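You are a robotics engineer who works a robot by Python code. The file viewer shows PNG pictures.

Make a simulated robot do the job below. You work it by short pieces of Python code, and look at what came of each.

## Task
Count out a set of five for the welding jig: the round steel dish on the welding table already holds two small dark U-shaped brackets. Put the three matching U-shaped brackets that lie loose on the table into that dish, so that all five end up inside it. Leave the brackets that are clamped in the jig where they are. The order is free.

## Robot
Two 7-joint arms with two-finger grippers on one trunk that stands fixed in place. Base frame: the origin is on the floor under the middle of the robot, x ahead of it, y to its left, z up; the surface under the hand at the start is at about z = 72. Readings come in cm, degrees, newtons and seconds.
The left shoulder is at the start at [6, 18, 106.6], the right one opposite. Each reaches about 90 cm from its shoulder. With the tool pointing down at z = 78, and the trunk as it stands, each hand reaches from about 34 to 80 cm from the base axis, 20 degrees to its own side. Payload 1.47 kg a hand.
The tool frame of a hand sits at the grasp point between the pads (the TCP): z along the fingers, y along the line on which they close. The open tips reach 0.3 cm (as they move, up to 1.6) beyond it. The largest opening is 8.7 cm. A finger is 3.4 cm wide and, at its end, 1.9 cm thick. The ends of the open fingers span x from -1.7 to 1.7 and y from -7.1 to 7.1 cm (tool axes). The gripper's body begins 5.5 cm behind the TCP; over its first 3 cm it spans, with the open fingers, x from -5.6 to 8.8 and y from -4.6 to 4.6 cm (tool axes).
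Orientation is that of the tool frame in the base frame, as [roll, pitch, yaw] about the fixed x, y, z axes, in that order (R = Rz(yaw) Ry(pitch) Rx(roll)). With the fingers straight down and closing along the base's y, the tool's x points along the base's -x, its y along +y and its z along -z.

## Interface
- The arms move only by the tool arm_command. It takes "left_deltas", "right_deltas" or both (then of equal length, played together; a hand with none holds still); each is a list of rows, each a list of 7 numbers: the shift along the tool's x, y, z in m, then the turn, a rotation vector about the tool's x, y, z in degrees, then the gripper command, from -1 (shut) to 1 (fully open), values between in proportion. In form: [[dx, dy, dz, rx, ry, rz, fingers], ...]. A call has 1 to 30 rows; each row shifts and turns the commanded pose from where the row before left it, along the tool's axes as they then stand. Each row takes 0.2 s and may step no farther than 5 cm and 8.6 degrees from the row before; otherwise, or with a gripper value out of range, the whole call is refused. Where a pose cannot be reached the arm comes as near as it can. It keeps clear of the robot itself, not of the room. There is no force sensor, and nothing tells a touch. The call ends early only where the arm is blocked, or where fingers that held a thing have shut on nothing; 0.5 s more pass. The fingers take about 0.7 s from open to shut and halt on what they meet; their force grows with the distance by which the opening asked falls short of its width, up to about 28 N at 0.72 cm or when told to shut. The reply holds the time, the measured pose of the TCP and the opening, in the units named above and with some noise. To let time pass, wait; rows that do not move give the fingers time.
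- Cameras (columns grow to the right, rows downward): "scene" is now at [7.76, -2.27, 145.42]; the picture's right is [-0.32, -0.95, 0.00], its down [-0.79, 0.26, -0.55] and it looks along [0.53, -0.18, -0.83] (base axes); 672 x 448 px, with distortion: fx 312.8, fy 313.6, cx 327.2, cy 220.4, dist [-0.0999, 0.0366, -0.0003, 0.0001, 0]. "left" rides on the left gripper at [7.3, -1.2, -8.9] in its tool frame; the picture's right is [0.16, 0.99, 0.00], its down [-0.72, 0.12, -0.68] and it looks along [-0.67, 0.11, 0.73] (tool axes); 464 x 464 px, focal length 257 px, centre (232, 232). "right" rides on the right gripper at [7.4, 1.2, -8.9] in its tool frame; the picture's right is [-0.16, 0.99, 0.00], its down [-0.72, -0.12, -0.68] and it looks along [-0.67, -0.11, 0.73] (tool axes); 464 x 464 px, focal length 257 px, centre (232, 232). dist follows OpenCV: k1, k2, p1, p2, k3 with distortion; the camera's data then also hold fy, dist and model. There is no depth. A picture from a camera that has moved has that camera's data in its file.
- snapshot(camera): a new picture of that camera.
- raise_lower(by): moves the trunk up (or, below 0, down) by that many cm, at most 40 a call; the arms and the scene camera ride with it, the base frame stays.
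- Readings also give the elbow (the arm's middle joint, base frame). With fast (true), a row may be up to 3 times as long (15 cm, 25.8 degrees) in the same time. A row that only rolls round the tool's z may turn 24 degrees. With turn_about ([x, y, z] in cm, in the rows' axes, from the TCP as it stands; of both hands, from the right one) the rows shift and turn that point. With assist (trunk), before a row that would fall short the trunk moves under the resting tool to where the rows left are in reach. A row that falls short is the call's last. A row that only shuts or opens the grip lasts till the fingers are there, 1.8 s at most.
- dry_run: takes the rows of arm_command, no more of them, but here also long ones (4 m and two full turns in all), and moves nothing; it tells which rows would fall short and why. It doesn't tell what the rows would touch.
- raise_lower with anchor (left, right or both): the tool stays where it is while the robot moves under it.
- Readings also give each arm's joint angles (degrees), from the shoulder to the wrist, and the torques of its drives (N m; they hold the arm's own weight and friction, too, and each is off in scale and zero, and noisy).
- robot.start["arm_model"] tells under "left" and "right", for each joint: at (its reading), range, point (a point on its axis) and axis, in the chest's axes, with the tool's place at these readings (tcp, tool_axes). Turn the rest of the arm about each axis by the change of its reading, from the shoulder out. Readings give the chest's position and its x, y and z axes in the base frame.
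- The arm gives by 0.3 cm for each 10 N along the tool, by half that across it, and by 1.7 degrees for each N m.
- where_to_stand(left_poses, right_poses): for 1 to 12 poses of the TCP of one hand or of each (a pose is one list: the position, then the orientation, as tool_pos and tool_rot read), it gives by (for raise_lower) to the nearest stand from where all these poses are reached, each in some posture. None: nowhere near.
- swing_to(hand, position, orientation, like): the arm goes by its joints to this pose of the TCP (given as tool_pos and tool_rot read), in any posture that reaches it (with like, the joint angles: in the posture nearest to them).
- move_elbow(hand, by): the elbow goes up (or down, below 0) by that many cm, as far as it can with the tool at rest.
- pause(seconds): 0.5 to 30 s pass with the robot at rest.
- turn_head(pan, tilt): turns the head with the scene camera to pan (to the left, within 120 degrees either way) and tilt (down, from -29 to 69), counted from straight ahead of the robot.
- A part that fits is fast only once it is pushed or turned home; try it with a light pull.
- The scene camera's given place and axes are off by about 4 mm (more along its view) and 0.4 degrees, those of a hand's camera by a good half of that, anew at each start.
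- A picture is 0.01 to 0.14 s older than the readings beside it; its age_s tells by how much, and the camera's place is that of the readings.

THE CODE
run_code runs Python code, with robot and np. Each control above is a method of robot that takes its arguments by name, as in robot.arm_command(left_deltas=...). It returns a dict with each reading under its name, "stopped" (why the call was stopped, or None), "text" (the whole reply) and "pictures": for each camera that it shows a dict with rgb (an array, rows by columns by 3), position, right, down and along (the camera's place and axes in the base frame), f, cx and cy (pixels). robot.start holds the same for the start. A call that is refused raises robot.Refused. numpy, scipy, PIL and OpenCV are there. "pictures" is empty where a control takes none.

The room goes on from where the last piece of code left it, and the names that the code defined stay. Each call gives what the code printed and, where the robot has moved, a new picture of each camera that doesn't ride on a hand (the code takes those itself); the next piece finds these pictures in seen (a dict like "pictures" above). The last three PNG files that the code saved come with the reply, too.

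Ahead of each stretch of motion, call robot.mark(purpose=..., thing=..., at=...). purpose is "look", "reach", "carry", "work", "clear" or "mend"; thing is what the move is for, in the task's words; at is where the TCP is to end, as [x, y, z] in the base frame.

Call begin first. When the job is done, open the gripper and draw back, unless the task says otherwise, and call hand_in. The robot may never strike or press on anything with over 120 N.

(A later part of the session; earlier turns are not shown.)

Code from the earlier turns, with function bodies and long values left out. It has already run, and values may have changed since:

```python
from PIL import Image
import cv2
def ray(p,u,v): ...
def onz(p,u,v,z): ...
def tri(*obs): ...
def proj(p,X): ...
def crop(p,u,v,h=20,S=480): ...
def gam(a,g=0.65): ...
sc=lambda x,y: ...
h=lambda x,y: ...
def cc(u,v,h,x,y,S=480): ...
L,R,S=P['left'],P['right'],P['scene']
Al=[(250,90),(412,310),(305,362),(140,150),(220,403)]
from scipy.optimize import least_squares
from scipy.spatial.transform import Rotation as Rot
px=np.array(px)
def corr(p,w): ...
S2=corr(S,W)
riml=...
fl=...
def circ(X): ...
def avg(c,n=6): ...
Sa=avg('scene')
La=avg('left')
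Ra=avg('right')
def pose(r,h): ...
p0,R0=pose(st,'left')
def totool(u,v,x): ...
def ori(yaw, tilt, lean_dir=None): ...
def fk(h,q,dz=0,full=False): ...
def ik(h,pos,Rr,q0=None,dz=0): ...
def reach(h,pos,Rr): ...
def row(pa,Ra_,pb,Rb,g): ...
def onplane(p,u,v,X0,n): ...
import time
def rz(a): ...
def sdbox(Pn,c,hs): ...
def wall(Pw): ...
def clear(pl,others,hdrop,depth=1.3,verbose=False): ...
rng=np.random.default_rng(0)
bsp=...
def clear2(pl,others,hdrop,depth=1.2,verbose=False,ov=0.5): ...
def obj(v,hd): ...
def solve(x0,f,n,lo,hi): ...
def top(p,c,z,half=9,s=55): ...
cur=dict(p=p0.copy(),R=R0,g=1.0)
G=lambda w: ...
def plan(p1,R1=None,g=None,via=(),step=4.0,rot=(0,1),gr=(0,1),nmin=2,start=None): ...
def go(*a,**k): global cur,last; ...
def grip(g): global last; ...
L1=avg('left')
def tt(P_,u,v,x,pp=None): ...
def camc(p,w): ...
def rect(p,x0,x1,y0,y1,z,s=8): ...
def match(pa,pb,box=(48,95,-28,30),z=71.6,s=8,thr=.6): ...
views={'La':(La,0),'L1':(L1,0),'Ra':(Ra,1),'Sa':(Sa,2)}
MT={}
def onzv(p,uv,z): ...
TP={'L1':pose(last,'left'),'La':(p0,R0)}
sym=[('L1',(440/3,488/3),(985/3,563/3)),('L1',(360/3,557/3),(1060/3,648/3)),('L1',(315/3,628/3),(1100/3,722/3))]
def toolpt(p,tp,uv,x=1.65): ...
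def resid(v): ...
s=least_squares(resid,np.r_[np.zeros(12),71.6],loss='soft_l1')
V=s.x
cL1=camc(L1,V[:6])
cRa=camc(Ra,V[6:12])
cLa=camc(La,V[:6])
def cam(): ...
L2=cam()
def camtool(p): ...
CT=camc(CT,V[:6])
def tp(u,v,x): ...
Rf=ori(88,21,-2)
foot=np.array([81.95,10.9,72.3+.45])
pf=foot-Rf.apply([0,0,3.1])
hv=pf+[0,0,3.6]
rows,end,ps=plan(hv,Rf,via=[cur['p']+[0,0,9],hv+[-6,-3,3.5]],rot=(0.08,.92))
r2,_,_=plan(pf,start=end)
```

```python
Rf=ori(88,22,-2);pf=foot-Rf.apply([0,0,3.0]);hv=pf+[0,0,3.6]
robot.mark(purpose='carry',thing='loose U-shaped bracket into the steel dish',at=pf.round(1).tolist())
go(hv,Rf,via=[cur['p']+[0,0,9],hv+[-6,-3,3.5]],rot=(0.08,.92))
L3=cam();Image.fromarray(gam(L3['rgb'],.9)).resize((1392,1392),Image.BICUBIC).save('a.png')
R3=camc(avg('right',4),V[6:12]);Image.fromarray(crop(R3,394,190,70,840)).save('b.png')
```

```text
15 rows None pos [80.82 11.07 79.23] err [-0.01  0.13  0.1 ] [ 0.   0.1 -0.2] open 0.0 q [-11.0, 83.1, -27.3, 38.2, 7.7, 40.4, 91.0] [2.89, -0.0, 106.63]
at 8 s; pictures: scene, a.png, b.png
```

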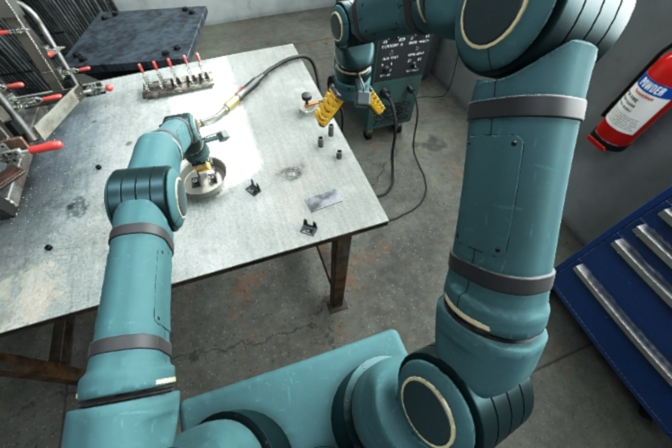

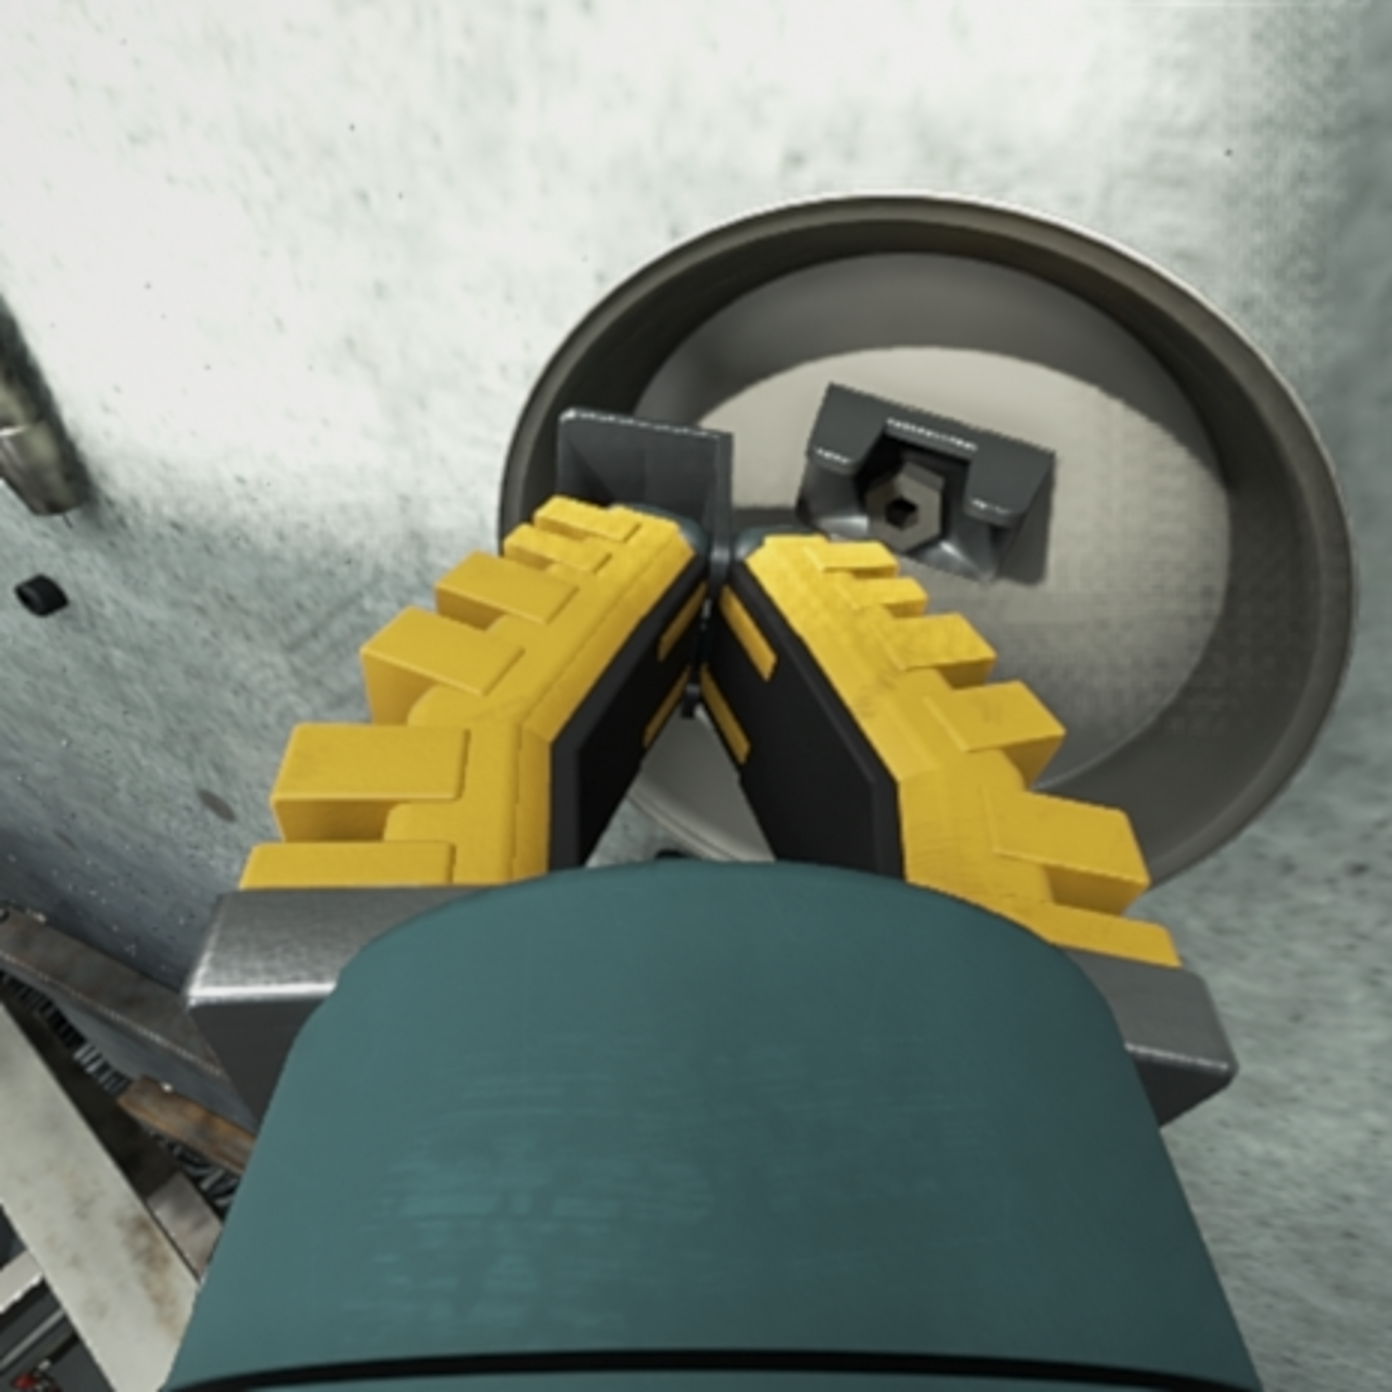

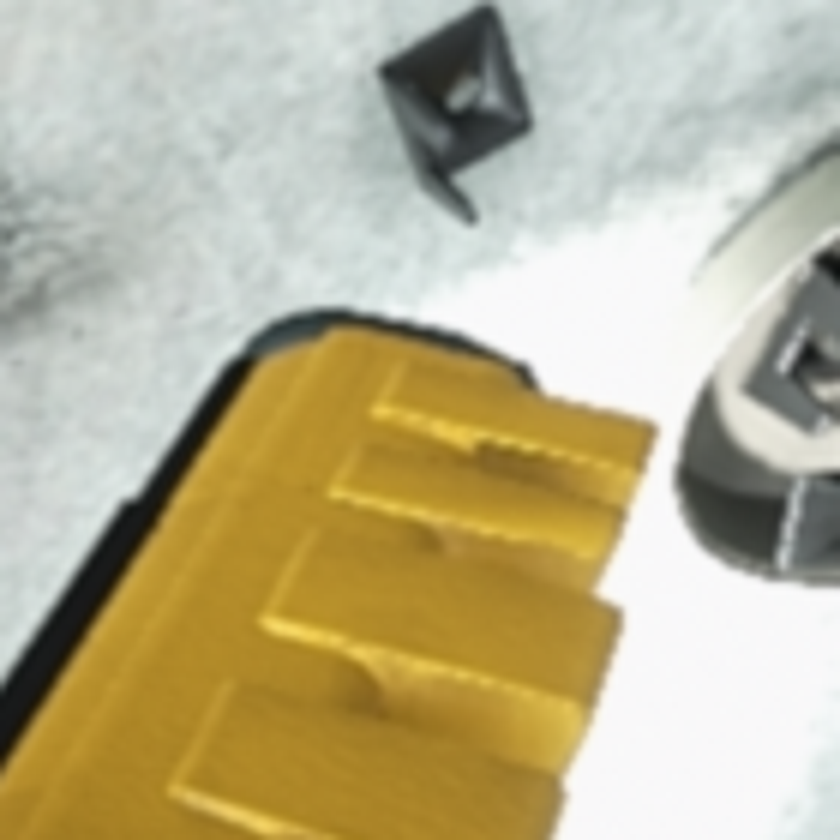

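```python
c3=lambda a:(a[0]/3,a[1]/3);cd=lambda a:cc(168,177,55,*a,S=1100)
print('corner',tri((L3,*c3((1055,452))),(cLa,*cd((345,372)))),tri((L3,*c3((995,582))),(cLa,*cd((525,392)))))
print('nut',tri((L3,*c3((902,514))),(cLa,*cd((435,523)))))
fl3=[(640,405),(720,313),(820,263),(920,254),(1030,283),(1130,350),(1200,440),(1230,540),(1210,650),(1150,730),(1070,780)]
rim3=[(499,520),(530,395),(620,285),(750,212),(890,190),(1050,215),(1200,300),(1310,420),(1358,580),(1330,730),(1250,835)]
for z in(72.1,72.3,72.5):print(z,circ(np.array([onz(L3,*c3(a),z) for a in fl3])),circ(np.array([onz(cLa,*a,z) for a in fl])))
for z in(75,75.3,75.6):print(z,circ(np.array([onz(L3,*c3(a),z) for a in rim3])))
print([onz(L3,*c3(a),72.3) for a in[(832,383),(1055,452),(995,582)]])
for a in[(812,458),(850,470),(968,515),(1015,527)]:print(onplane(L3,*c3(a),[0,8.45,0],np.array([0,1,0])))
print('held',tri((L3,*c3((568,410))),(R3,*cc(394,190,70,780,570,S=840))),tri((L3,*c3((733,435))),(R3,*cc(394,190,70,797,478,S=840))))
print('exp',cur['p']+cur['R'].apply([[2.1,-2.63,2.85],[2.1,-.08,2.9]]),L3['position'],cur['p']+cur['R'].apply(CT['position']))
```

```text
corner (array([76.78,  8.7 , 73.56]), [np.float64(0.12), np.float64(0.12)]) (array([76.78, 11.5 , 73.39]), [np.float64(0.11), np.float64(0.11)])
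nut (array([78.87, 10.2 , 74.37]), [np.float64(0.13), np.float64(0.13)])
72.1 (array([79.11, 13.48,  6.89]), np.float64(0.059)) (array([79.63, 12.22,  6.6 ]), np.float64(0.028))
72.3 (array([79.11, 13.36,  6.8 ]), np.float64(0.058)) (array([79.51, 12.25,  6.56]), np.float64(0.028))
72.5 (array([79.1 , 13.24,  6.71]), np.float64(0.058)) (array([79.38, 12.29,  6.53]), np.float64(0.028))
75 (array([79.06, 13.56,  8.24]), np.float64(0.031))
75.3 (array([79.05, 13.34,  8.05]), np.float64(0.03))
75.6 (array([79.03, 13.11,  7.86]), np.float64(0.029))
[array([81.16,  9.06, 72.3 ]), array([76.72,  9.23, 72.3 ]), array([76.73, 12.17, 72.3 ])]
[80.33  8.45 77.33]
[79.75  8.45 77.36]
[78.02  8.45 77.7 ]
[77.39  8.45 77.65]
held (array([84.42,  8.88, 77.12]), [np.float64(0.01), np.float64(0.01)]) (array([81.91,  8.92, 76.17]), [np.float64(0.04), np.float64(0.04)])
exp [[84.26  8.72 77.47]
 [81.91  8.8  76.47]] [78.5   3.79 87.97] [78.51  3.79 87.94]
at 8 s; pictures: none, as the robot has not moved
```

```python
L3r=avg('left',4)
print('spot',tri((L3,*c3((217,805))),(cLa,539/2,559/2)))
views['L3']=(L3r,0)
for a,b in[('L3','La'),('L3','Ra'),('L1','La')]:
    MT[a,b]=match(views[a][0],views[b][0],box=(48,100,-28,35),z=72,thr=.5);print(a,b,len(MT[a,b]))
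PT=[(('L3',c3((1055,452))),('La',cd((345,372)))),(('L3',c3((995,582))),('La',cd((522,392)))),(('L3',c3((902,514))),('La',cd((435,523)))),
 (('L1',c3((658,743))),('La',cc(76,113,30,250,90)),('Ra',cc(400,138,30,285,100))),(('L1',c3((702,822))),('La',cc(76,113,30,412,310)),('Ra',cc(400,138,30,342,265))),(('L1',c3((579,762))),('La',cc(76,113,30,140,150)),('Ra',cc(400,138,30,135,188))),
 (('L1',c3((642,422))),('Ra',cc(426,37,30,163,255))),(('L3',c3((217,805))),('La',(539/2,559/2)))]
ZO=[None,None,None,.1,.1,.1,.1,0]
def resid2(v):
    z=v[12];r=[v[:12]/.25,v[21:33]/.06];C={}
    for j,k in enumerate(['La','L1','L3','Ra']):
        p,i=views[k];C[k]=camc(p,v[6*i:6*i+6]);C[k]['position']=C[k]['position']+v[21+3*j:24+3*j]
    for (a,b),m in MT.items():
        if len(m): r.append(((onzv(C[a],m[:,0],z)-onzv(C[b],m[:,1],z))[:,:2]/.08).ravel())
    for k,a,b in sym: r.append([(toolpt(C[k],TP[k],a)[1]+toolpt(C[k],TP[k],b)[1])/.4])
    for k,pts_,o in[('L3',np.array(fl3)/3,15),('La',np.array(fl),15),('L3',np.array(rim3)/3,17),('La',np.array(riml),17)]:
        X=onzv(C[k],pts_,v[o]);r.append((np.hypot(X[:,0]-v[13],X[:,1]-v[14])-v[o+1])/.15)
    for n,obs in enumerate(PT):
        X=v[33+3*n:36+3*n]
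        for k,uv in obs:r.append((proj(C[k],X)[0]-uv)/.7)
        if ZO[n] is not None:r.append([(X[2]-z-ZO[n])/.1])
    r.append(v[19:21])
    return np.concatenate(r)
x0=np.r_[V,79,12.5,73,6.5,76,7.5,0,0,np.zeros(12),np.concatenate([tri(*[(views[k][0],*uv) for k,uv in o])[0] for o in PT])]
s=least_squares(resid2,x0,loss='soft_l1');V2=s.x;print(V2[:13],V2[13:19],V2[21:33],V2[33:].reshape(-1,3),s.fun.std(),np.sqrt(np.diag(np.linalg.inv(s.jac.T@s.jac)))[12:19],sep='\n')
Image.fromarray(crop(Sa,202,178,35,980)).save('a.png')
```

```text
spot (array([106.67,  36.72,  72.07]), [np.float64(0.08), np.float64(0.08)])
L3 La 1
L3 Ra 0
L1 La 3
[-0.06 -0.18 -0.01 -0.03  0.1   0.02  0.07  0.22  0.08  0.21  0.01 -0.06
 72.12]
[78.88 12.63 73.59  6.29 76.19  7.42]
[-0.01  0.03  0.01  0.04 -0.05 -0.02 -0.02 -0.02  0.01 -0.    0.01  0.  ]
[[ 76.71   8.79  73.69]
 [ 76.7   11.55  73.53]
 [ 78.8   10.29  74.47]
 [ 68.96  -0.67  72.23]
 [ 72.48   1.32  72.24]
 [ 70.29  -2.96  72.17]
 [ 59.04  -2.22  72.2 ]
 [106.63  36.83  72.12]]
0.38367276237990744
[0.22 0.09 0.08 0.27 0.06 0.26 0.05]
at 8 s; pictures: a.png
```

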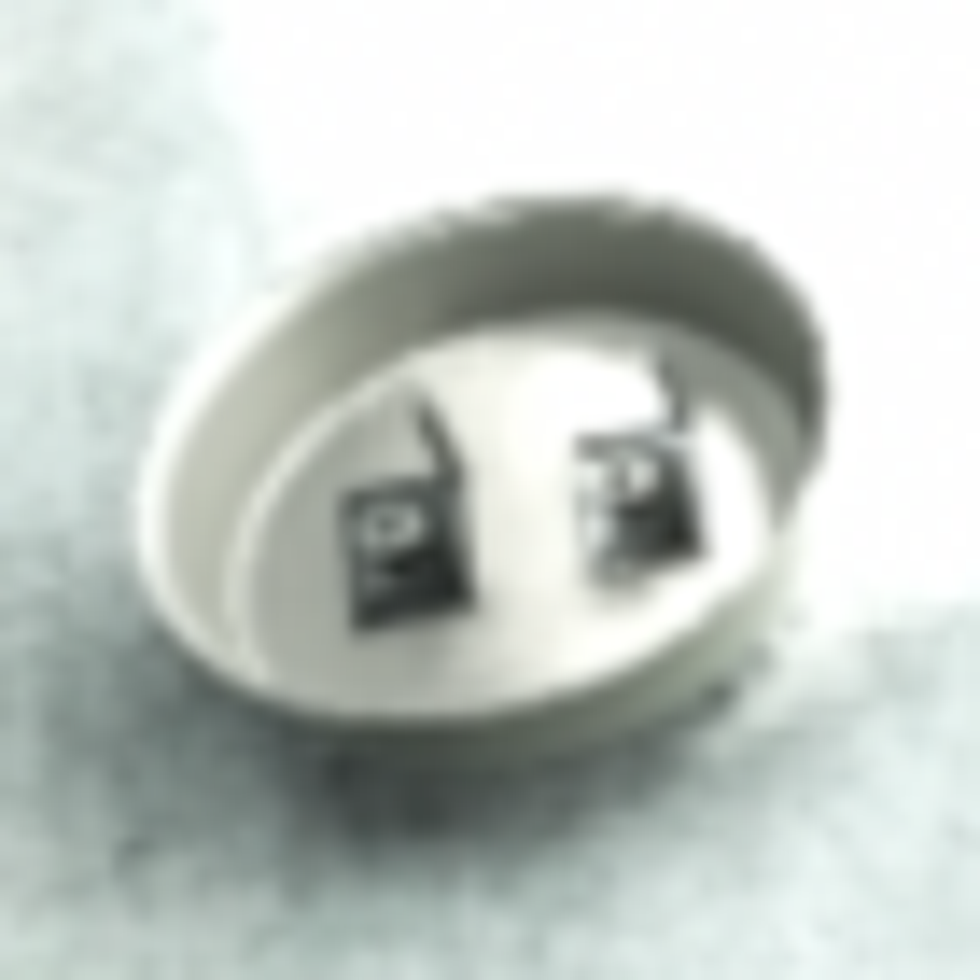

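```python
V=V2[:13];cLa=camc(La,V[:6]);L3=camc(L3r,V[:6])
for q in [[(345,372),(525,392),(510,608),(350,590)],[(662,425),(828,450),(805,662),(645,640)]]:
    print([onz(cLa,*cd(a),73.6) for a in q])
print([onz(L3,*c3(a),73.5) for a in[(832,383),(1055,452),(995,582)]])
for a in[(812,458),(850,470),(968,515),(1015,527)]:print(onz(L3,*c3(a),76.45))
print(onz(cLa,*cd((628,708)),76.45))
foot=np.array([81.25,11.2,73.5+.45]);pf=foot-Rf.apply([0,0,3.05]);print(pf)
robot.mark(purpose='carry',thing='loose U-shaped bracket into the steel dish',at=pf.round(1).tolist())
go(pf,via=[pf+[0,0,2]],step=1.2)
L4=cam();Image.fromarray(gam(L4['rgb'],.9)).resize((1392,1392),Image.BICUBIC).save('a.png')
```

```text
[array([76.75,  8.72, 73.6 ]), array([76.65, 11.57, 73.6 ]), array([80.8 , 11.24, 73.6 ]), array([80.87,  8.54, 73.6 ])]
[array([76.9 , 13.77, 73.6 ]), array([76.92, 16.48, 73.6 ]), array([81.11, 16.33, 73.6 ]), array([81.09, 13.55, 73.6 ])]
[array([80.81,  8.71, 73.5 ]), array([76.71,  8.87, 73.5 ]), array([76.72, 11.58, 73.5 ])]
[80.34  8.89 76.45]
[79.71  8.9  76.45]
[77.82  9.07 76.45]
[77.12  9.04 76.45]
[80.53 13.71 76.45]
[80.11 11.24 76.78]
4 rows None pos [80.17 11.29 76.89] err [0.06 0.05 0.11] [ 0.   0.1 -0.2] open 0.0 q [-10.5, 84.0, -26.9, 40.6, 7.9, 37.0, 90.5] [2.89, -0.0, 106.63]
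at 9 s; pictures: scene, a.png
```

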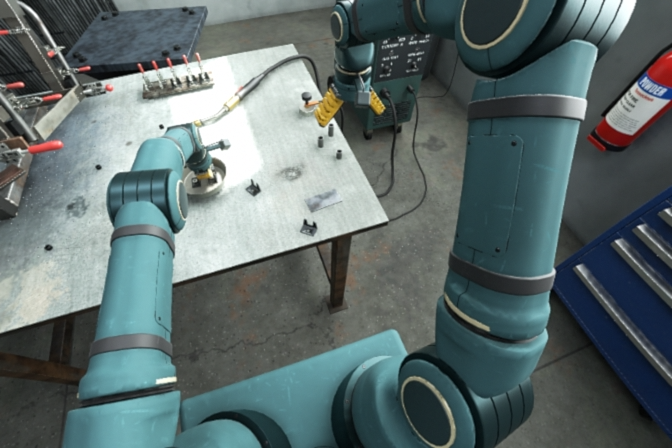

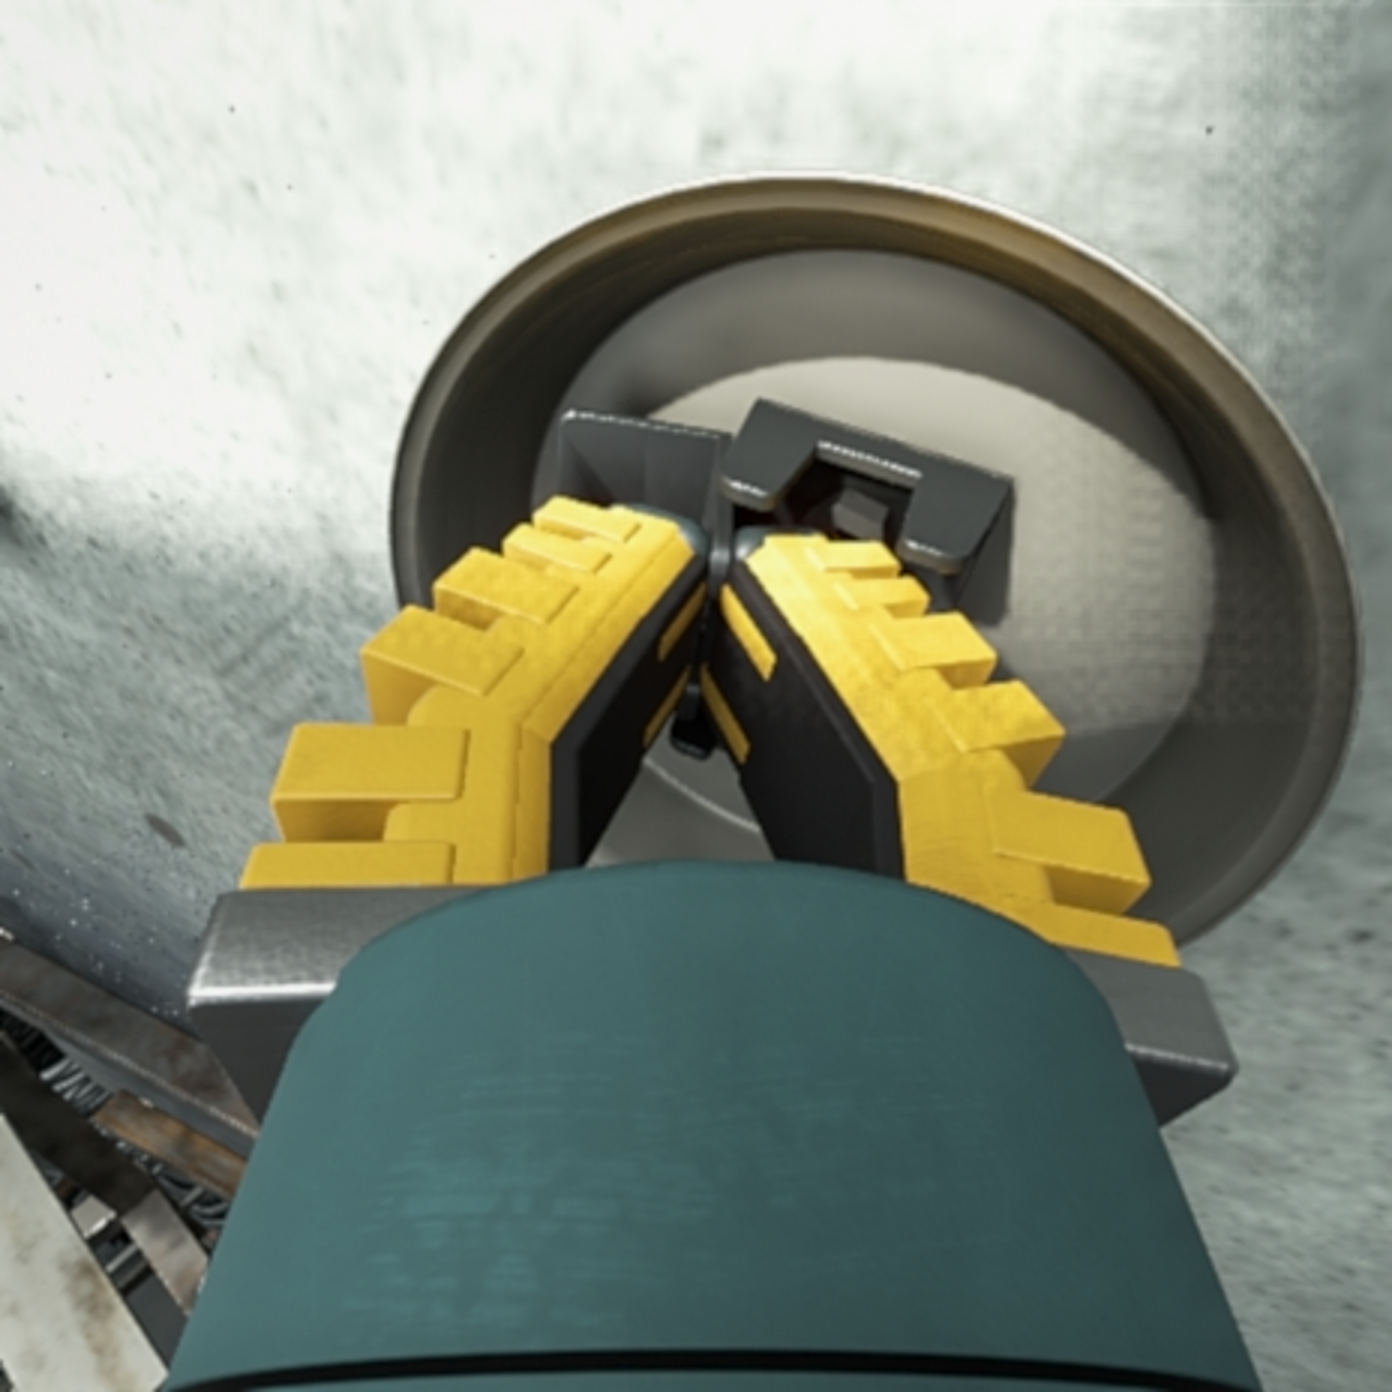

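```python
robot.mark(purpose='clear',thing='U-shaped bracket in the steel dish',at=(pf+[-.5,0,3.5]).round(1).tolist())
grip(G(1.35))
L5=cam();Image.fromarray(gam(crop(L5,240,190,130,1040),.8)).save('a.png')
cL1=camc(L1,V[:6]);cRa=camc(Ra,V[6:12])
Z=72.2
pts=[onz(cLa,*cc(76,113,30,*a),Z) for a in Al[:4]]+[onz(cRa,*cc(426,37,30,*b),Z) for b in [(130,98),(48,422),(228,390),(323,58)]]+[onz(cRa,r[0]/2,r[1]/2,Z) for r in[(624,183),(483,220),(464,146),(620,99)]]+[onz(cLa,l[0]/2,l[1]/2,Z+.3) for l in[(496,397),(897,323)]]
pts=np.array(pts);px2=np.delete(px,4,0)
sol=least_squares(lambda w:np.r_[(proj(corr(S,w),pts)-px2).ravel()/.5,w[:3]/.4,w[3:]/.4],np.zeros(6));W=sol.x;S2=corr(Sa,W);print(W,np.abs(sol.fun).max())
print('C',[onz(S2,*cc(309,227,15,*s),Z) for s in [(97,320),(315,388),(367,262),(160,205)]])
print('C L1',onz(cL1,106/3,98/3,Z),onz(cL1,152/3,0,Z))
Cc=np.array([53.55,-13.5,75.15])
for t in(0,-8,-15):
    Rc=ori(52,t)
    rows,end,ps=plan(Cc+[0,0,3.5],Rc,G(3),via=[cur['p']+[-1,0,9],Cc+[3,3,7]],rot=(.1,.9),gr=(.2,.7))
    r2,_,_=plan(Cc,start=end)
    q,e=ik('left',Cc+[0,0,3.5],Rc,last['left_joint angles'])
    print(t,robot.dry_run(left_deltas=rows+r2)['text'],q,fk('left',q,full=True)[2][3:])
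print(ps)
```

```text
None 1.59 [80.17, 11.29, 76.92]
[-0.33 -0.01 -0.32  0.44 -0.06 -0.57] 1.413247458314283
C [array([ 52.8 , -10.17,  72.2 ]), array([ 50.33, -13.28,  72.2 ]), array([ 52.44, -14.89,  72.2 ]), array([ 54.69, -11.85,  72.2 ])]
C L1 [ 54.86 -11.68  72.2 ] [ 53.44 -10.53  72.2 ]
0 every row is in reach [-40.66  71.68 -17.4   82.    -0.24  38.47  85.59] [[ 33.68  -0.32 121.86]
 [ 41.71  -5.63 115.78]
 [ 53.55 -13.5   97.89]
 [ 53.55 -13.5   90.89]]
-8 every row is in reach [-33.98  70.45 -11.47  81.14   2.02  39.89  80.23] [[ 35.76   2.87 121.41]
 [ 43.8   -2.51 115.41]
 [ 55.2  -11.39  97.7 ]
 [ 54.6  -12.16  90.77]]
-15 every row is in reach [-28.33  70.2   -6.57  79.97   4.32  41.83  75.56] [[ 37.34   5.51 120.56]
 [ 45.44   0.09 114.66]
 [ 56.62  -9.57  97.23]
 [ 55.5  -11.    90.47]]
[[ 79.72  11.03  78.23]
 [ 78.01   9.63  80.28]
 [ 75.35   7.24  81.57]
 [ 72.58   4.69  82.18]
 [ 69.8    2.09  82.41]
 [ 67.02  -0.53  82.38]
 [ 64.26  -3.16  82.14]
 [ 61.52  -5.78  81.72]
 [ 58.81  -8.38  81.1 ]
 [ 56.14 -10.96  80.21]
 [ 54.29 -12.77  79.28]
 [ 53.55 -13.5   78.65]]
at 10 s; pictures: scene, a.png
```

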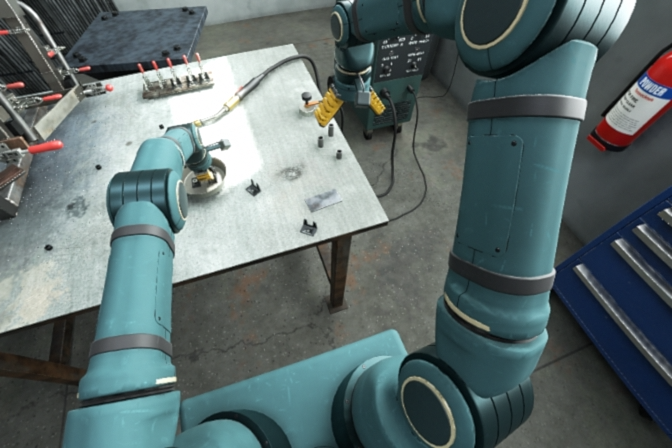

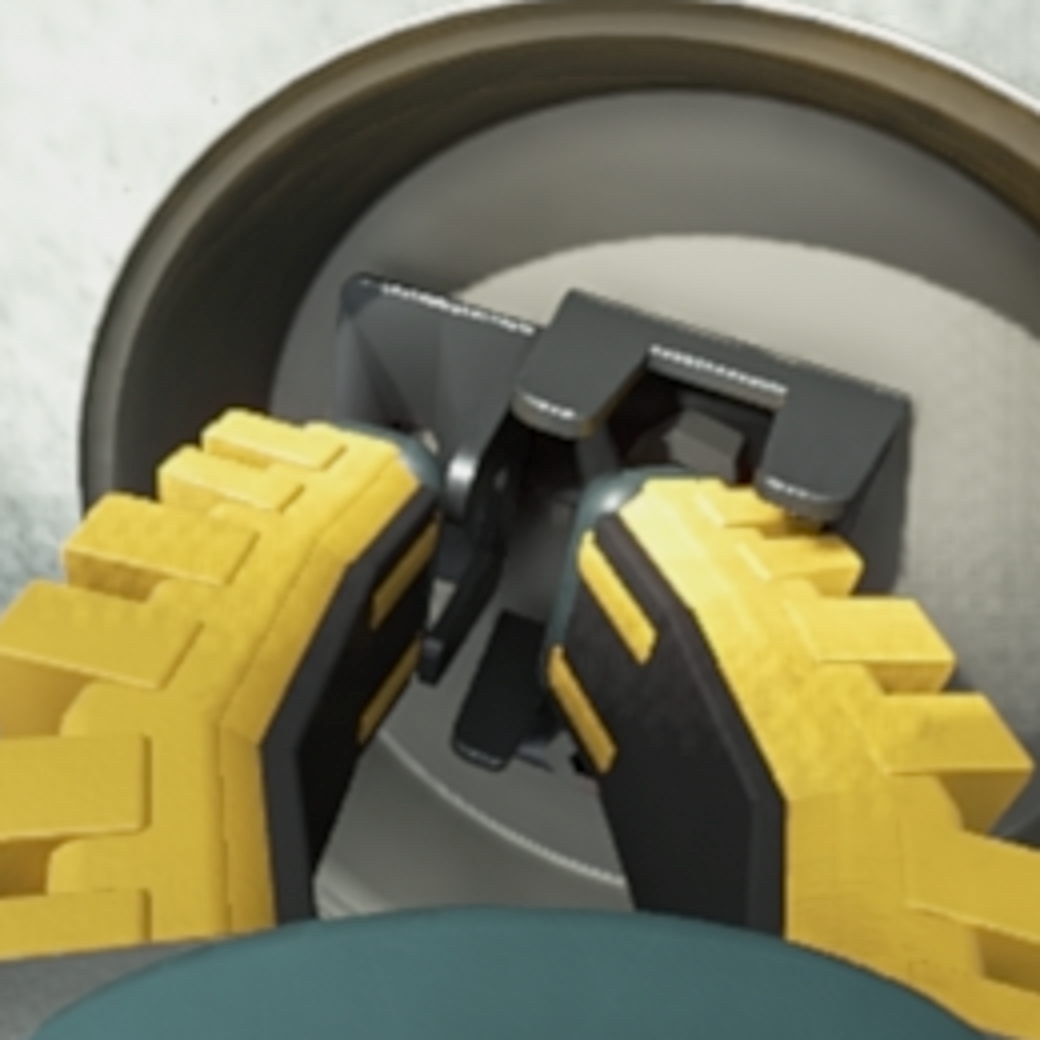

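```python
Rc=ori(52,-10);Cc=np.array([53.62,-13.35,74.3])-Rc.apply([0,0,.8]);print(Cc)
kw=dict(via=[cur['p']+[.3,0,6],cur['p']+[0,0,8],Cc+[3,4,6.5]],rot=(.12,.9),gr=(.2,.7))
rows,end,ps=plan(Cc+[0,0,3.2],Rc,G(3),**kw);print(ps)
robot.mark(purpose='reach',thing='loose U-shaped bracket (nearest the table edge)',at=Cc.round(1).tolist())
assert abs(ps[0][1]-cur['p'][1])<.12
go(Cc+[0,0,3.2],Rc,G(3),**kw)
L6=cam();Image.fromarray(gam(L6['rgb'],.8)).resize((1392,1392),Image.BICUBIC).save('a.png')
S6=corr(avg('scene'),W);Image.fromarray(crop(S6,202,178,35,700)).save('b.png')
```

```text
[ 53.71 -13.24  75.09]
[[ 80.15  11.21  78.35]
 [ 79.19  10.33  81.08]
 [ 76.43   7.89  82.31]
 [ 73.49   5.3   82.57]
 [ 70.56   2.7   82.49]
 [ 67.64   0.09  82.21]
 [ 64.75  -2.53  81.79]
 [ 61.88  -5.16  81.25]
 [ 59.06  -7.8   80.58]
 [ 56.3  -10.46  79.71]
 [ 54.43 -12.39  78.85]
 [ 53.71 -13.24  78.29]]
12 rows None pos [ 53.64 -13.16  78.22] err [-0.07  0.08 -0.07] [0.26 0.17 0.15] open 3.13 q [-32.6, 70.7, -10.9, 80.9, 3.7, 40.2, 78.2] [2.88, -0.01, 106.66]
at 12 s; pictures: scene, a.png, b.png
```

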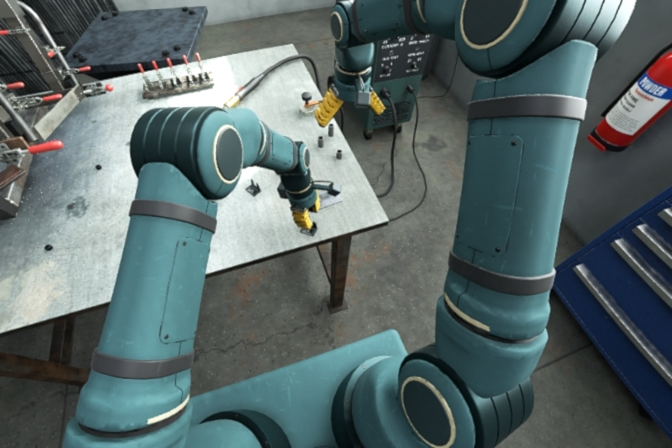

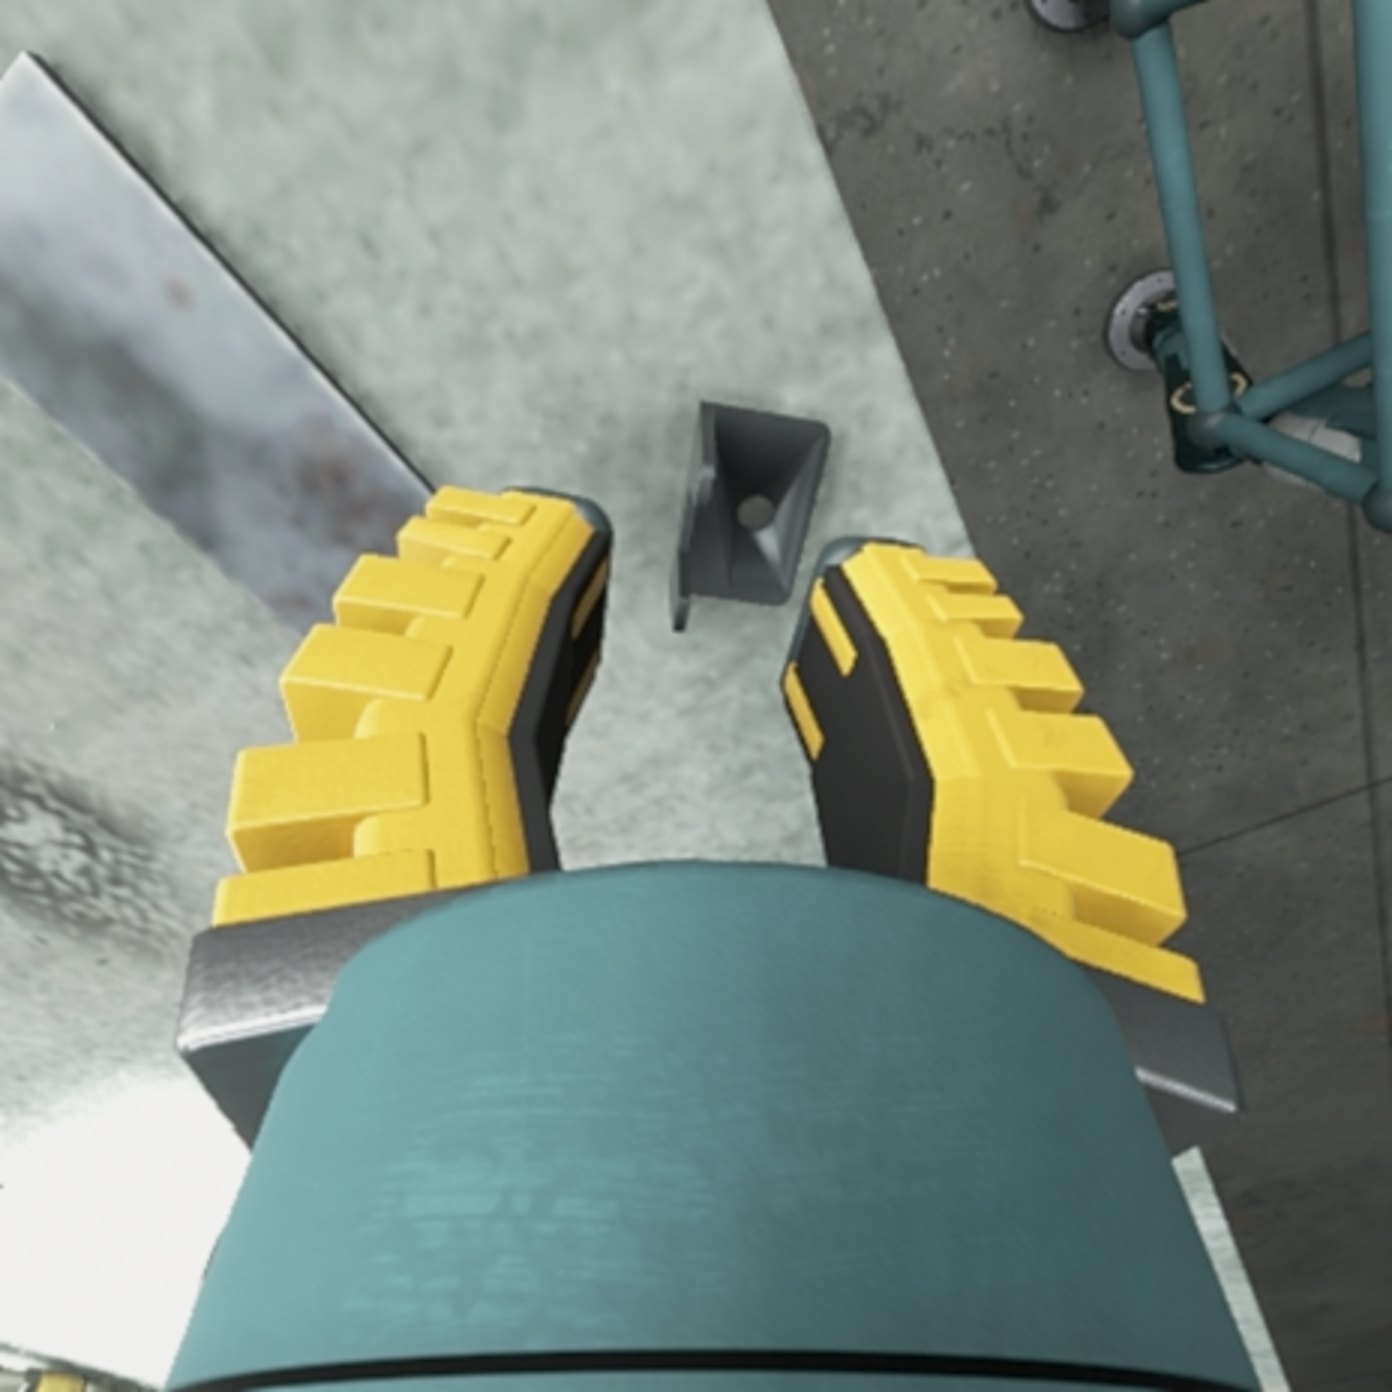

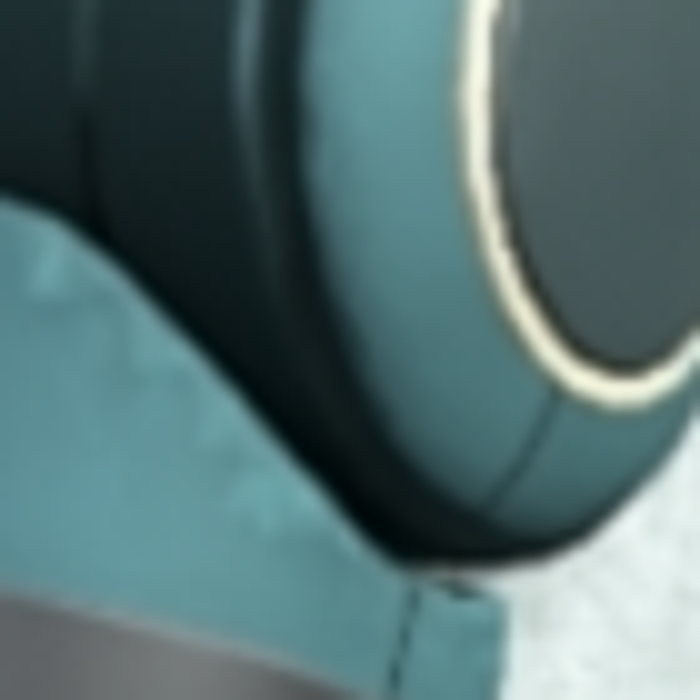

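```python
print([onz(L6,*c3(a),72.2) for a in[(702,401),(832,424),(787,606),(756,512)]],[onz(L6,*c3(a),75.05) for a in[(708,465),(679,630)]])
DC=np.array([78.9,12.62]);EX=[(78.76,8.9,-2.5),(79.0,13.75,-2.5)];HF=2.95
flp=np.array([[s*(x-0.11*z*(x>1.5)),0,z] for s in(-1,1) for x in(0.9,1.3,2.05) for z in(0,.7,1.4,2.1,2.95)]+[[0,0,.8]])
def wall(Pw):
    r=np.hypot(Pw[:,0]-DC[0],Pw[:,1]-DC[1]);d=6.3+0.7*np.minimum(Pw[:,2],2.7)/2.7-r
    return np.maximum(d,Pw[:,2]-2.8).min()
fgp=np.array([[x,s*(3.1+.45*z),z] for x in(-1.7,1.7) for s in(-1,1) for z in(0,.3,.6,1,1.5)])
def clear3(pl,others,hdrop,ov=.3):
    x,y,th,off,t=pl;M=rz(th);c=np.array([x,y,0])
    ct,s_=np.cos(np.radians(t)),np.sin(np.radians(t))
    F=M@np.array([[ct,0,-s_],[0,1,0],[s_,0,ct]])
    tip=c+M@np.array([off,0,1.85+hdrop])
    B=bsp@M.T+c
    out={'bw':wall(B)+0.1,'fw':wall(fgp@F.T+tip)}
    for i,(ox,oy,ot) in enumerate(others):
        Mo=rz(ot);co=np.array([ox,oy,0]);Fo=flp@Mo.T+co;Bo=bsp@Mo.T+co
        out['ff%d'%i]=sdbox((Fo-tip)@F,[0,0,3],[1.7,3.3,3]).min()-.1
        Bl=((B-co)@Mo)[:,:2]
        out['bb%d'%i]=ov+min(sdbox(Bl,[0,1.225],[2.05,1.375]).min(),sdbox(((Bo-c)@M)[:,:2],[0,1.225],[2.05,1.375]).min())
        out['bf%d'%i]=min(sdbox(Bl,[0,0],[2.05,.12]).min(),sdbox(((Fo-c)@M)[:,:2],[0,1.225],[2.05,1.375]).min())
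    return out
def f_(v,h1,h2,vb=False):
    a=[v[0],v[1],v[2]*20,0,-10];b=[v[3],v[4],v[5]*20,0,0]
    A=clear3(a,EX,h1);B=clear3(b,EX+[tuple(a[:3])],h2)
    if vb:return {k:round(float(x),2) for k,x in A.items()},{k:round(float(x),2) for k,x in B.items()}
    return np.array(list(A.values())+list(B.values()))
for h1,h2 in[(.3,.3),(.3,1.5)]:
    t0=time.time();res=[]
    while time.time()-t0<20:
        x0=np.array([rng.uniform(74,77),rng.uniform(9,16),rng.uniform(-2,8),rng.uniform(74,77),rng.uniform(9,16),rng.uniform(-4,8)])
        f,x=solve(x0,lambda v:f_(v,h1,h2),6,[72,6,-9]*2,[80,19,9]*2);res.append((f,x))
    res.sort(key=lambda a:-a[0]);print(h1,h2,len(res))
    for f,x in res[:8]:print(round(f,2),x*[1,1,20,1,1,20])
    print(f_(res[0][1],h1,h2,True))
```

```text
[array([ 52.45, -15.2 ,  72.2 ]), array([ 50.35, -13.49,  72.2 ]), array([ 52.93, -10.21,  72.2 ]), array([ 52.54, -12.6 ,  72.2 ])] [array([ 52.66, -14.81,  75.05]), array([ 54.7 , -12.27,  75.05])]
0.3 0.3 348
-0.08 [ 74.67  12.88 -14.13  76.42  10.64  97.41]
-0.08 [ 74.67  12.98 -15.44  76.42  10.63  97.8 ]
-0.09 [ 75.97  14.78 133.7   75.89  10.77 120.22]
-0.09 [ 75.97  14.78 133.7   75.89  10.77 120.22]
-0.09 [ 75.97  14.78 133.7   75.89  10.77 120.22]
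-0.09 [ 76.5   10.52  95.69  74.72  13.03 -14.64]
-0.1 [ 74.71  13.12 -16.15  76.41  10.6   98.72]
-0.12 [ 75.15  12.58   6.92  76.48  10.93 105.07]
({'bw': -0.07, 'fw': -0.07, 'ff0': 1.26, 'bb0': 0.98, 'bf0': 3.13, 'ff1': 0.32, 'bb1': 0.0, 'bf1': -0.07}, {'bw': -0.07, 'fw': 0.06, 'ff0': -0.07, 'bb0': 0.2, 'bf0': -0.07, 'ff1': 0.95, 'bb1': 1.49, 'bf1': 1.21, 'ff2': -0.0, 'bb2': -0.06, 'bf2': -0.08})
0.3 1.5 194
0.1 [76.54 10.79 87.49 76.27 14.54 59.4 ]
0.1 [76.54 10.79 87.5  76.71 14.68 77.08]
0.07 [ 76.21  11.09 106.81  76.05  14.45  57.32]
0.07 [ 76.52  10.75  89.16  74.48  15.28 -99.14]
0.05 [ 76.16  11.06 107.44  76.92  14.92  80.76]
0.03 [ 75.25  13.01 170.64  76.94  14.97  80.64]
0.03 [  75.1    12.91  177.49   74.31   16.3  -128.74]
0.03 [ 75.28  13.01 169.36  76.91  14.94  79.36]
({'bw': 0.1, 'fw': 0.35, 'ff0': 0.1, 'bb0': 0.4, 'bf0': 0.1, 'ff1': 1.08, 'bb1': 1.17, 'bf1': 0.9}, {'bw': 0.1, 'fw': 0.55, 'ff0': 2.42, 'bb0': 2.14, 'bf0': 3.84, 'ff1': 0.3, 'bb1': 0.1, 'bf1': 0.75, 'ff2': 0.3, 'bb2': 0.1, 'bf2': 0.94})
at 12 s; pictures: none, as the robot has not moved
```

```python
for pl in[(76.35,11.0,97),(76.4,11.1,92),(76.3,11.2,102),(76.45,11.1,95)]:print(pl,{k:round(float(x),2) for k,x in clear3([*pl,0,-10],EX,.3).items()})
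Rc=ori(51.6,-10);footC=np.array([53.68,-13.5,72.05]);Cc=footC+[0,0,2.2]-Rc.apply([0,0,.8])
robot.mark(purpose='reach',thing='loose U-shaped bracket (nearest the table edge)',at=Cc.round(1).tolist())
go(Cc,Rc,G(2.0),step=1.5)
grip(-1)
offC=Rc.inv().apply(footC-Cc)
L7=cam();Image.fromarray(gam(crop(L7,232,215,110,1100),.8)).save('a.png')
Rp=ori(95,-10);fp=np.array([76.42,11.1,73.5+.3]);pp=fp-Rp.apply(offC);hv=pp+[0,0,3.3]
kw=dict(via=[cur['p']+[0,0,4.5],hv+[-11,-11,2.5],hv+[-2,-2,2]],rot=(.15,.92))
rows,end,ps=plan(hv,Rp,**kw);r2,_,_=plan(pp,start=end)
print(ps,robot.dry_run(left_deltas=rows+r2)['text'],ik('left',pp,Rp,last['left_joint angles']))
```

```text
(76.35, 11.0, 97) {'bw': 0.11, 'fw': 0.26, 'ff0': 0.4, 'bb0': 0.26, 'bf0': -0.04, 'ff1': 0.57, 'bb1': 1.24, 'bf1': 0.96}
(76.4, 11.1, 92) {'bw': 0.18, 'fw': 0.36, 'ff0': 0.45, 'bb0': 0.39, 'bf0': 0.09, 'ff1': 0.57, 'bb1': 1.01, 'bf1': 0.73}
(76.3, 11.2, 102) {'bw': 0.24, 'fw': 0.34, 'ff0': 0.62, 'bb0': 0.15, 'bf0': 0.12, 'ff1': 0.19, 'bb1': 1.33, 'bf1': 1.04}
(76.45, 11.1, 95) {'bw': 0.24, 'fw': 0.4, 'ff0': 0.47, 'bb0': 0.24, 'bf0': -0.04, 'ff1': 0.46, 'bb1': 1.05, 'bf1': 0.77}
4 rows None pos [ 53.68 -13.36  75.11] err [-0.09  0.03  0.07] [0.32 0.25 0.13] open 2.13 q [-31.5, 74.7, -10.7, 78.6, 3.8, 38.6, 77.5] [2.88, -0.0, 106.66]
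None 0.01 [53.66, -13.49, 75.17]
[[ 54.17 -12.92  76.4 ]
 [ 55.86 -10.98  78.06]
 [ 58.25  -8.26  79.32]
 [ 60.74  -5.47  80.19]
 [ 63.27  -2.66  80.81]
 [ 65.85   0.16  81.23]
 [ 68.45   2.97  81.46]
 [ 71.09   5.77  81.48]
 [ 73.74   8.53  81.19]
 [ 75.63  10.45  80.61]
 [ 76.41  11.24  80.09]] left hand would fall short: row 12 (row 12: the arm is stretched; short by 1.8 cm and 0.0 degrees; the last pose is in reach with the trunk moved by -5.0 cm; with assist the robot looks for a place from which the rows are in reach) (array([ -1.72,  93.76, -21.35,  12.26,  11.67,  73.05,  94.82]), np.float64(0.6358164086023433))
at 15 s; pictures: scene, a.png
```

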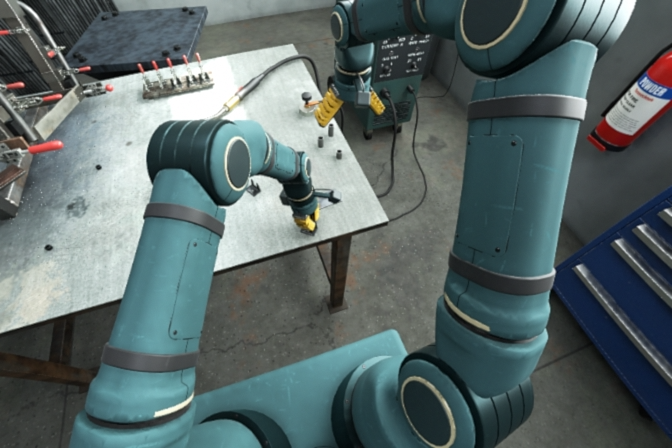

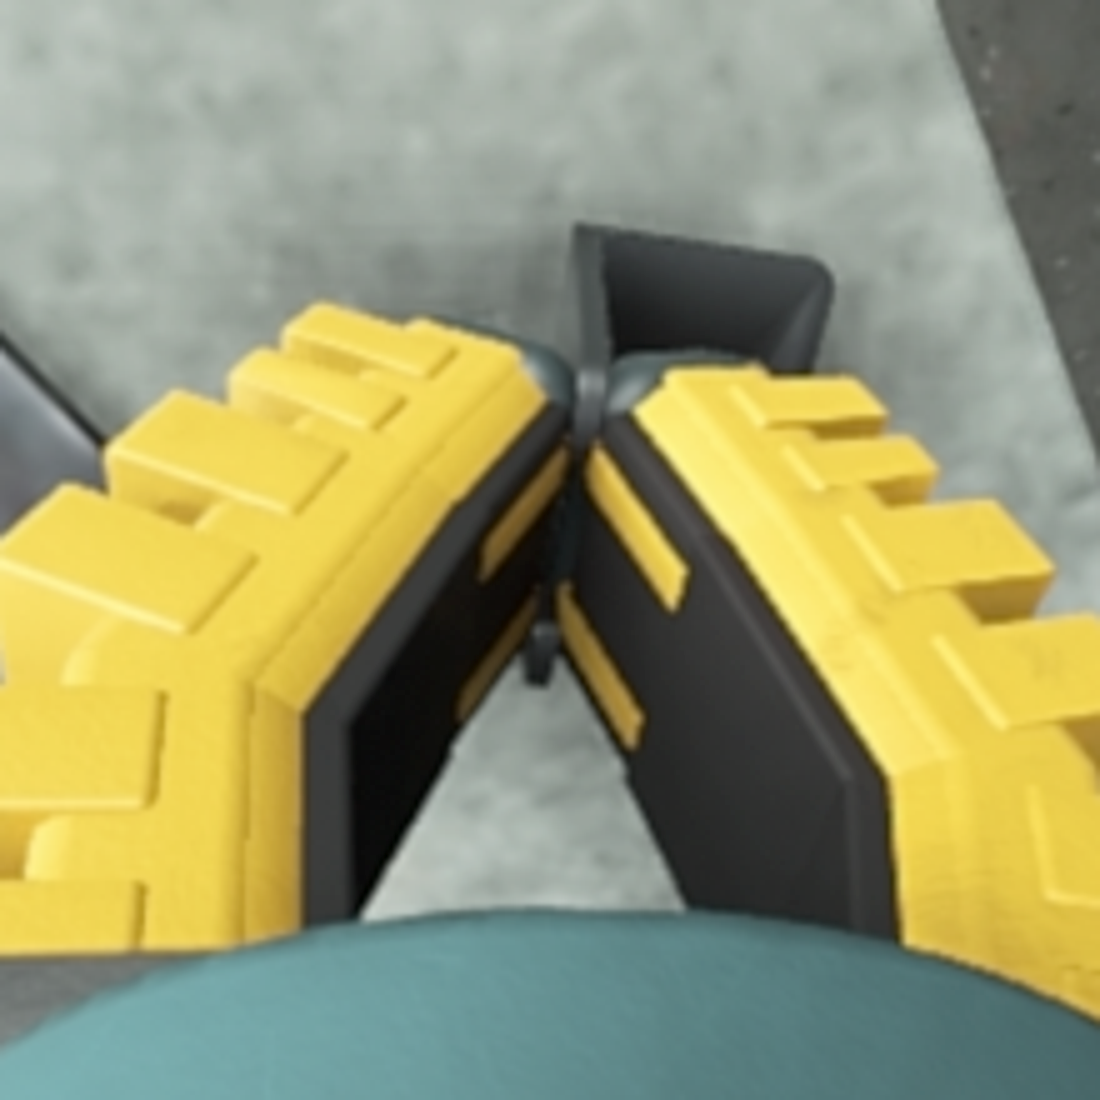

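```python
CT=dict(position=np.array([7.27,-1.22,-8.94]),f=257.1,cx=232.,cy=232.)
for k in['right','down','along']:CT[k]=R0.inv().apply(La[k])
CT=camc(CT,V[:6])
for a in[(325,420),(230,408),(203,432),(183,447),(107,495),(30,585),(670,465),(850,540),(925,602),(992,695)]:print(a,tp(*cc(240,190,130,*a,S=1040),1.6))
prof=np.array([[.7,.7],[1.3,1.25],[2.0,1.2],[2.95,1.05],[3.1,.55],[3.3,.2],[3.7,-.6],[4.0,-2]])
FP=np.array([[x,s*y,z] for x in(-1.7,1.7) for s in(-1,1) for y,z in prof])
from matplotlib.path import Path
```

```text
(325, 420) [ 1.6  -2.14  1.01]
(230, 408) [ 1.6  -3.14  0.98]
(203, 432) [ 1.6  -3.3   0.43]
(183, 447) [ 1.6  -3.43  0.09]
(107, 495) [ 1.6 -3.9 -0.9]
(30, 585) [ 1.6  -4.13 -2.31]
(670, 465) [1.6  1.67 1.1 ]
(850, 540) [1.6  3.5  0.06]
(925, 602) [ 1.6   4.03 -0.9 ]
(992, 695) [ 1.6   4.24 -2.21]
Traceback (most recent call last):
  File "code25", line 8, in <module>
    from matplotlib.path import Path
ModuleNotFoundError: No module named 'matplotlib'
at 15 s; pictures: none, as the robot has not moved
```

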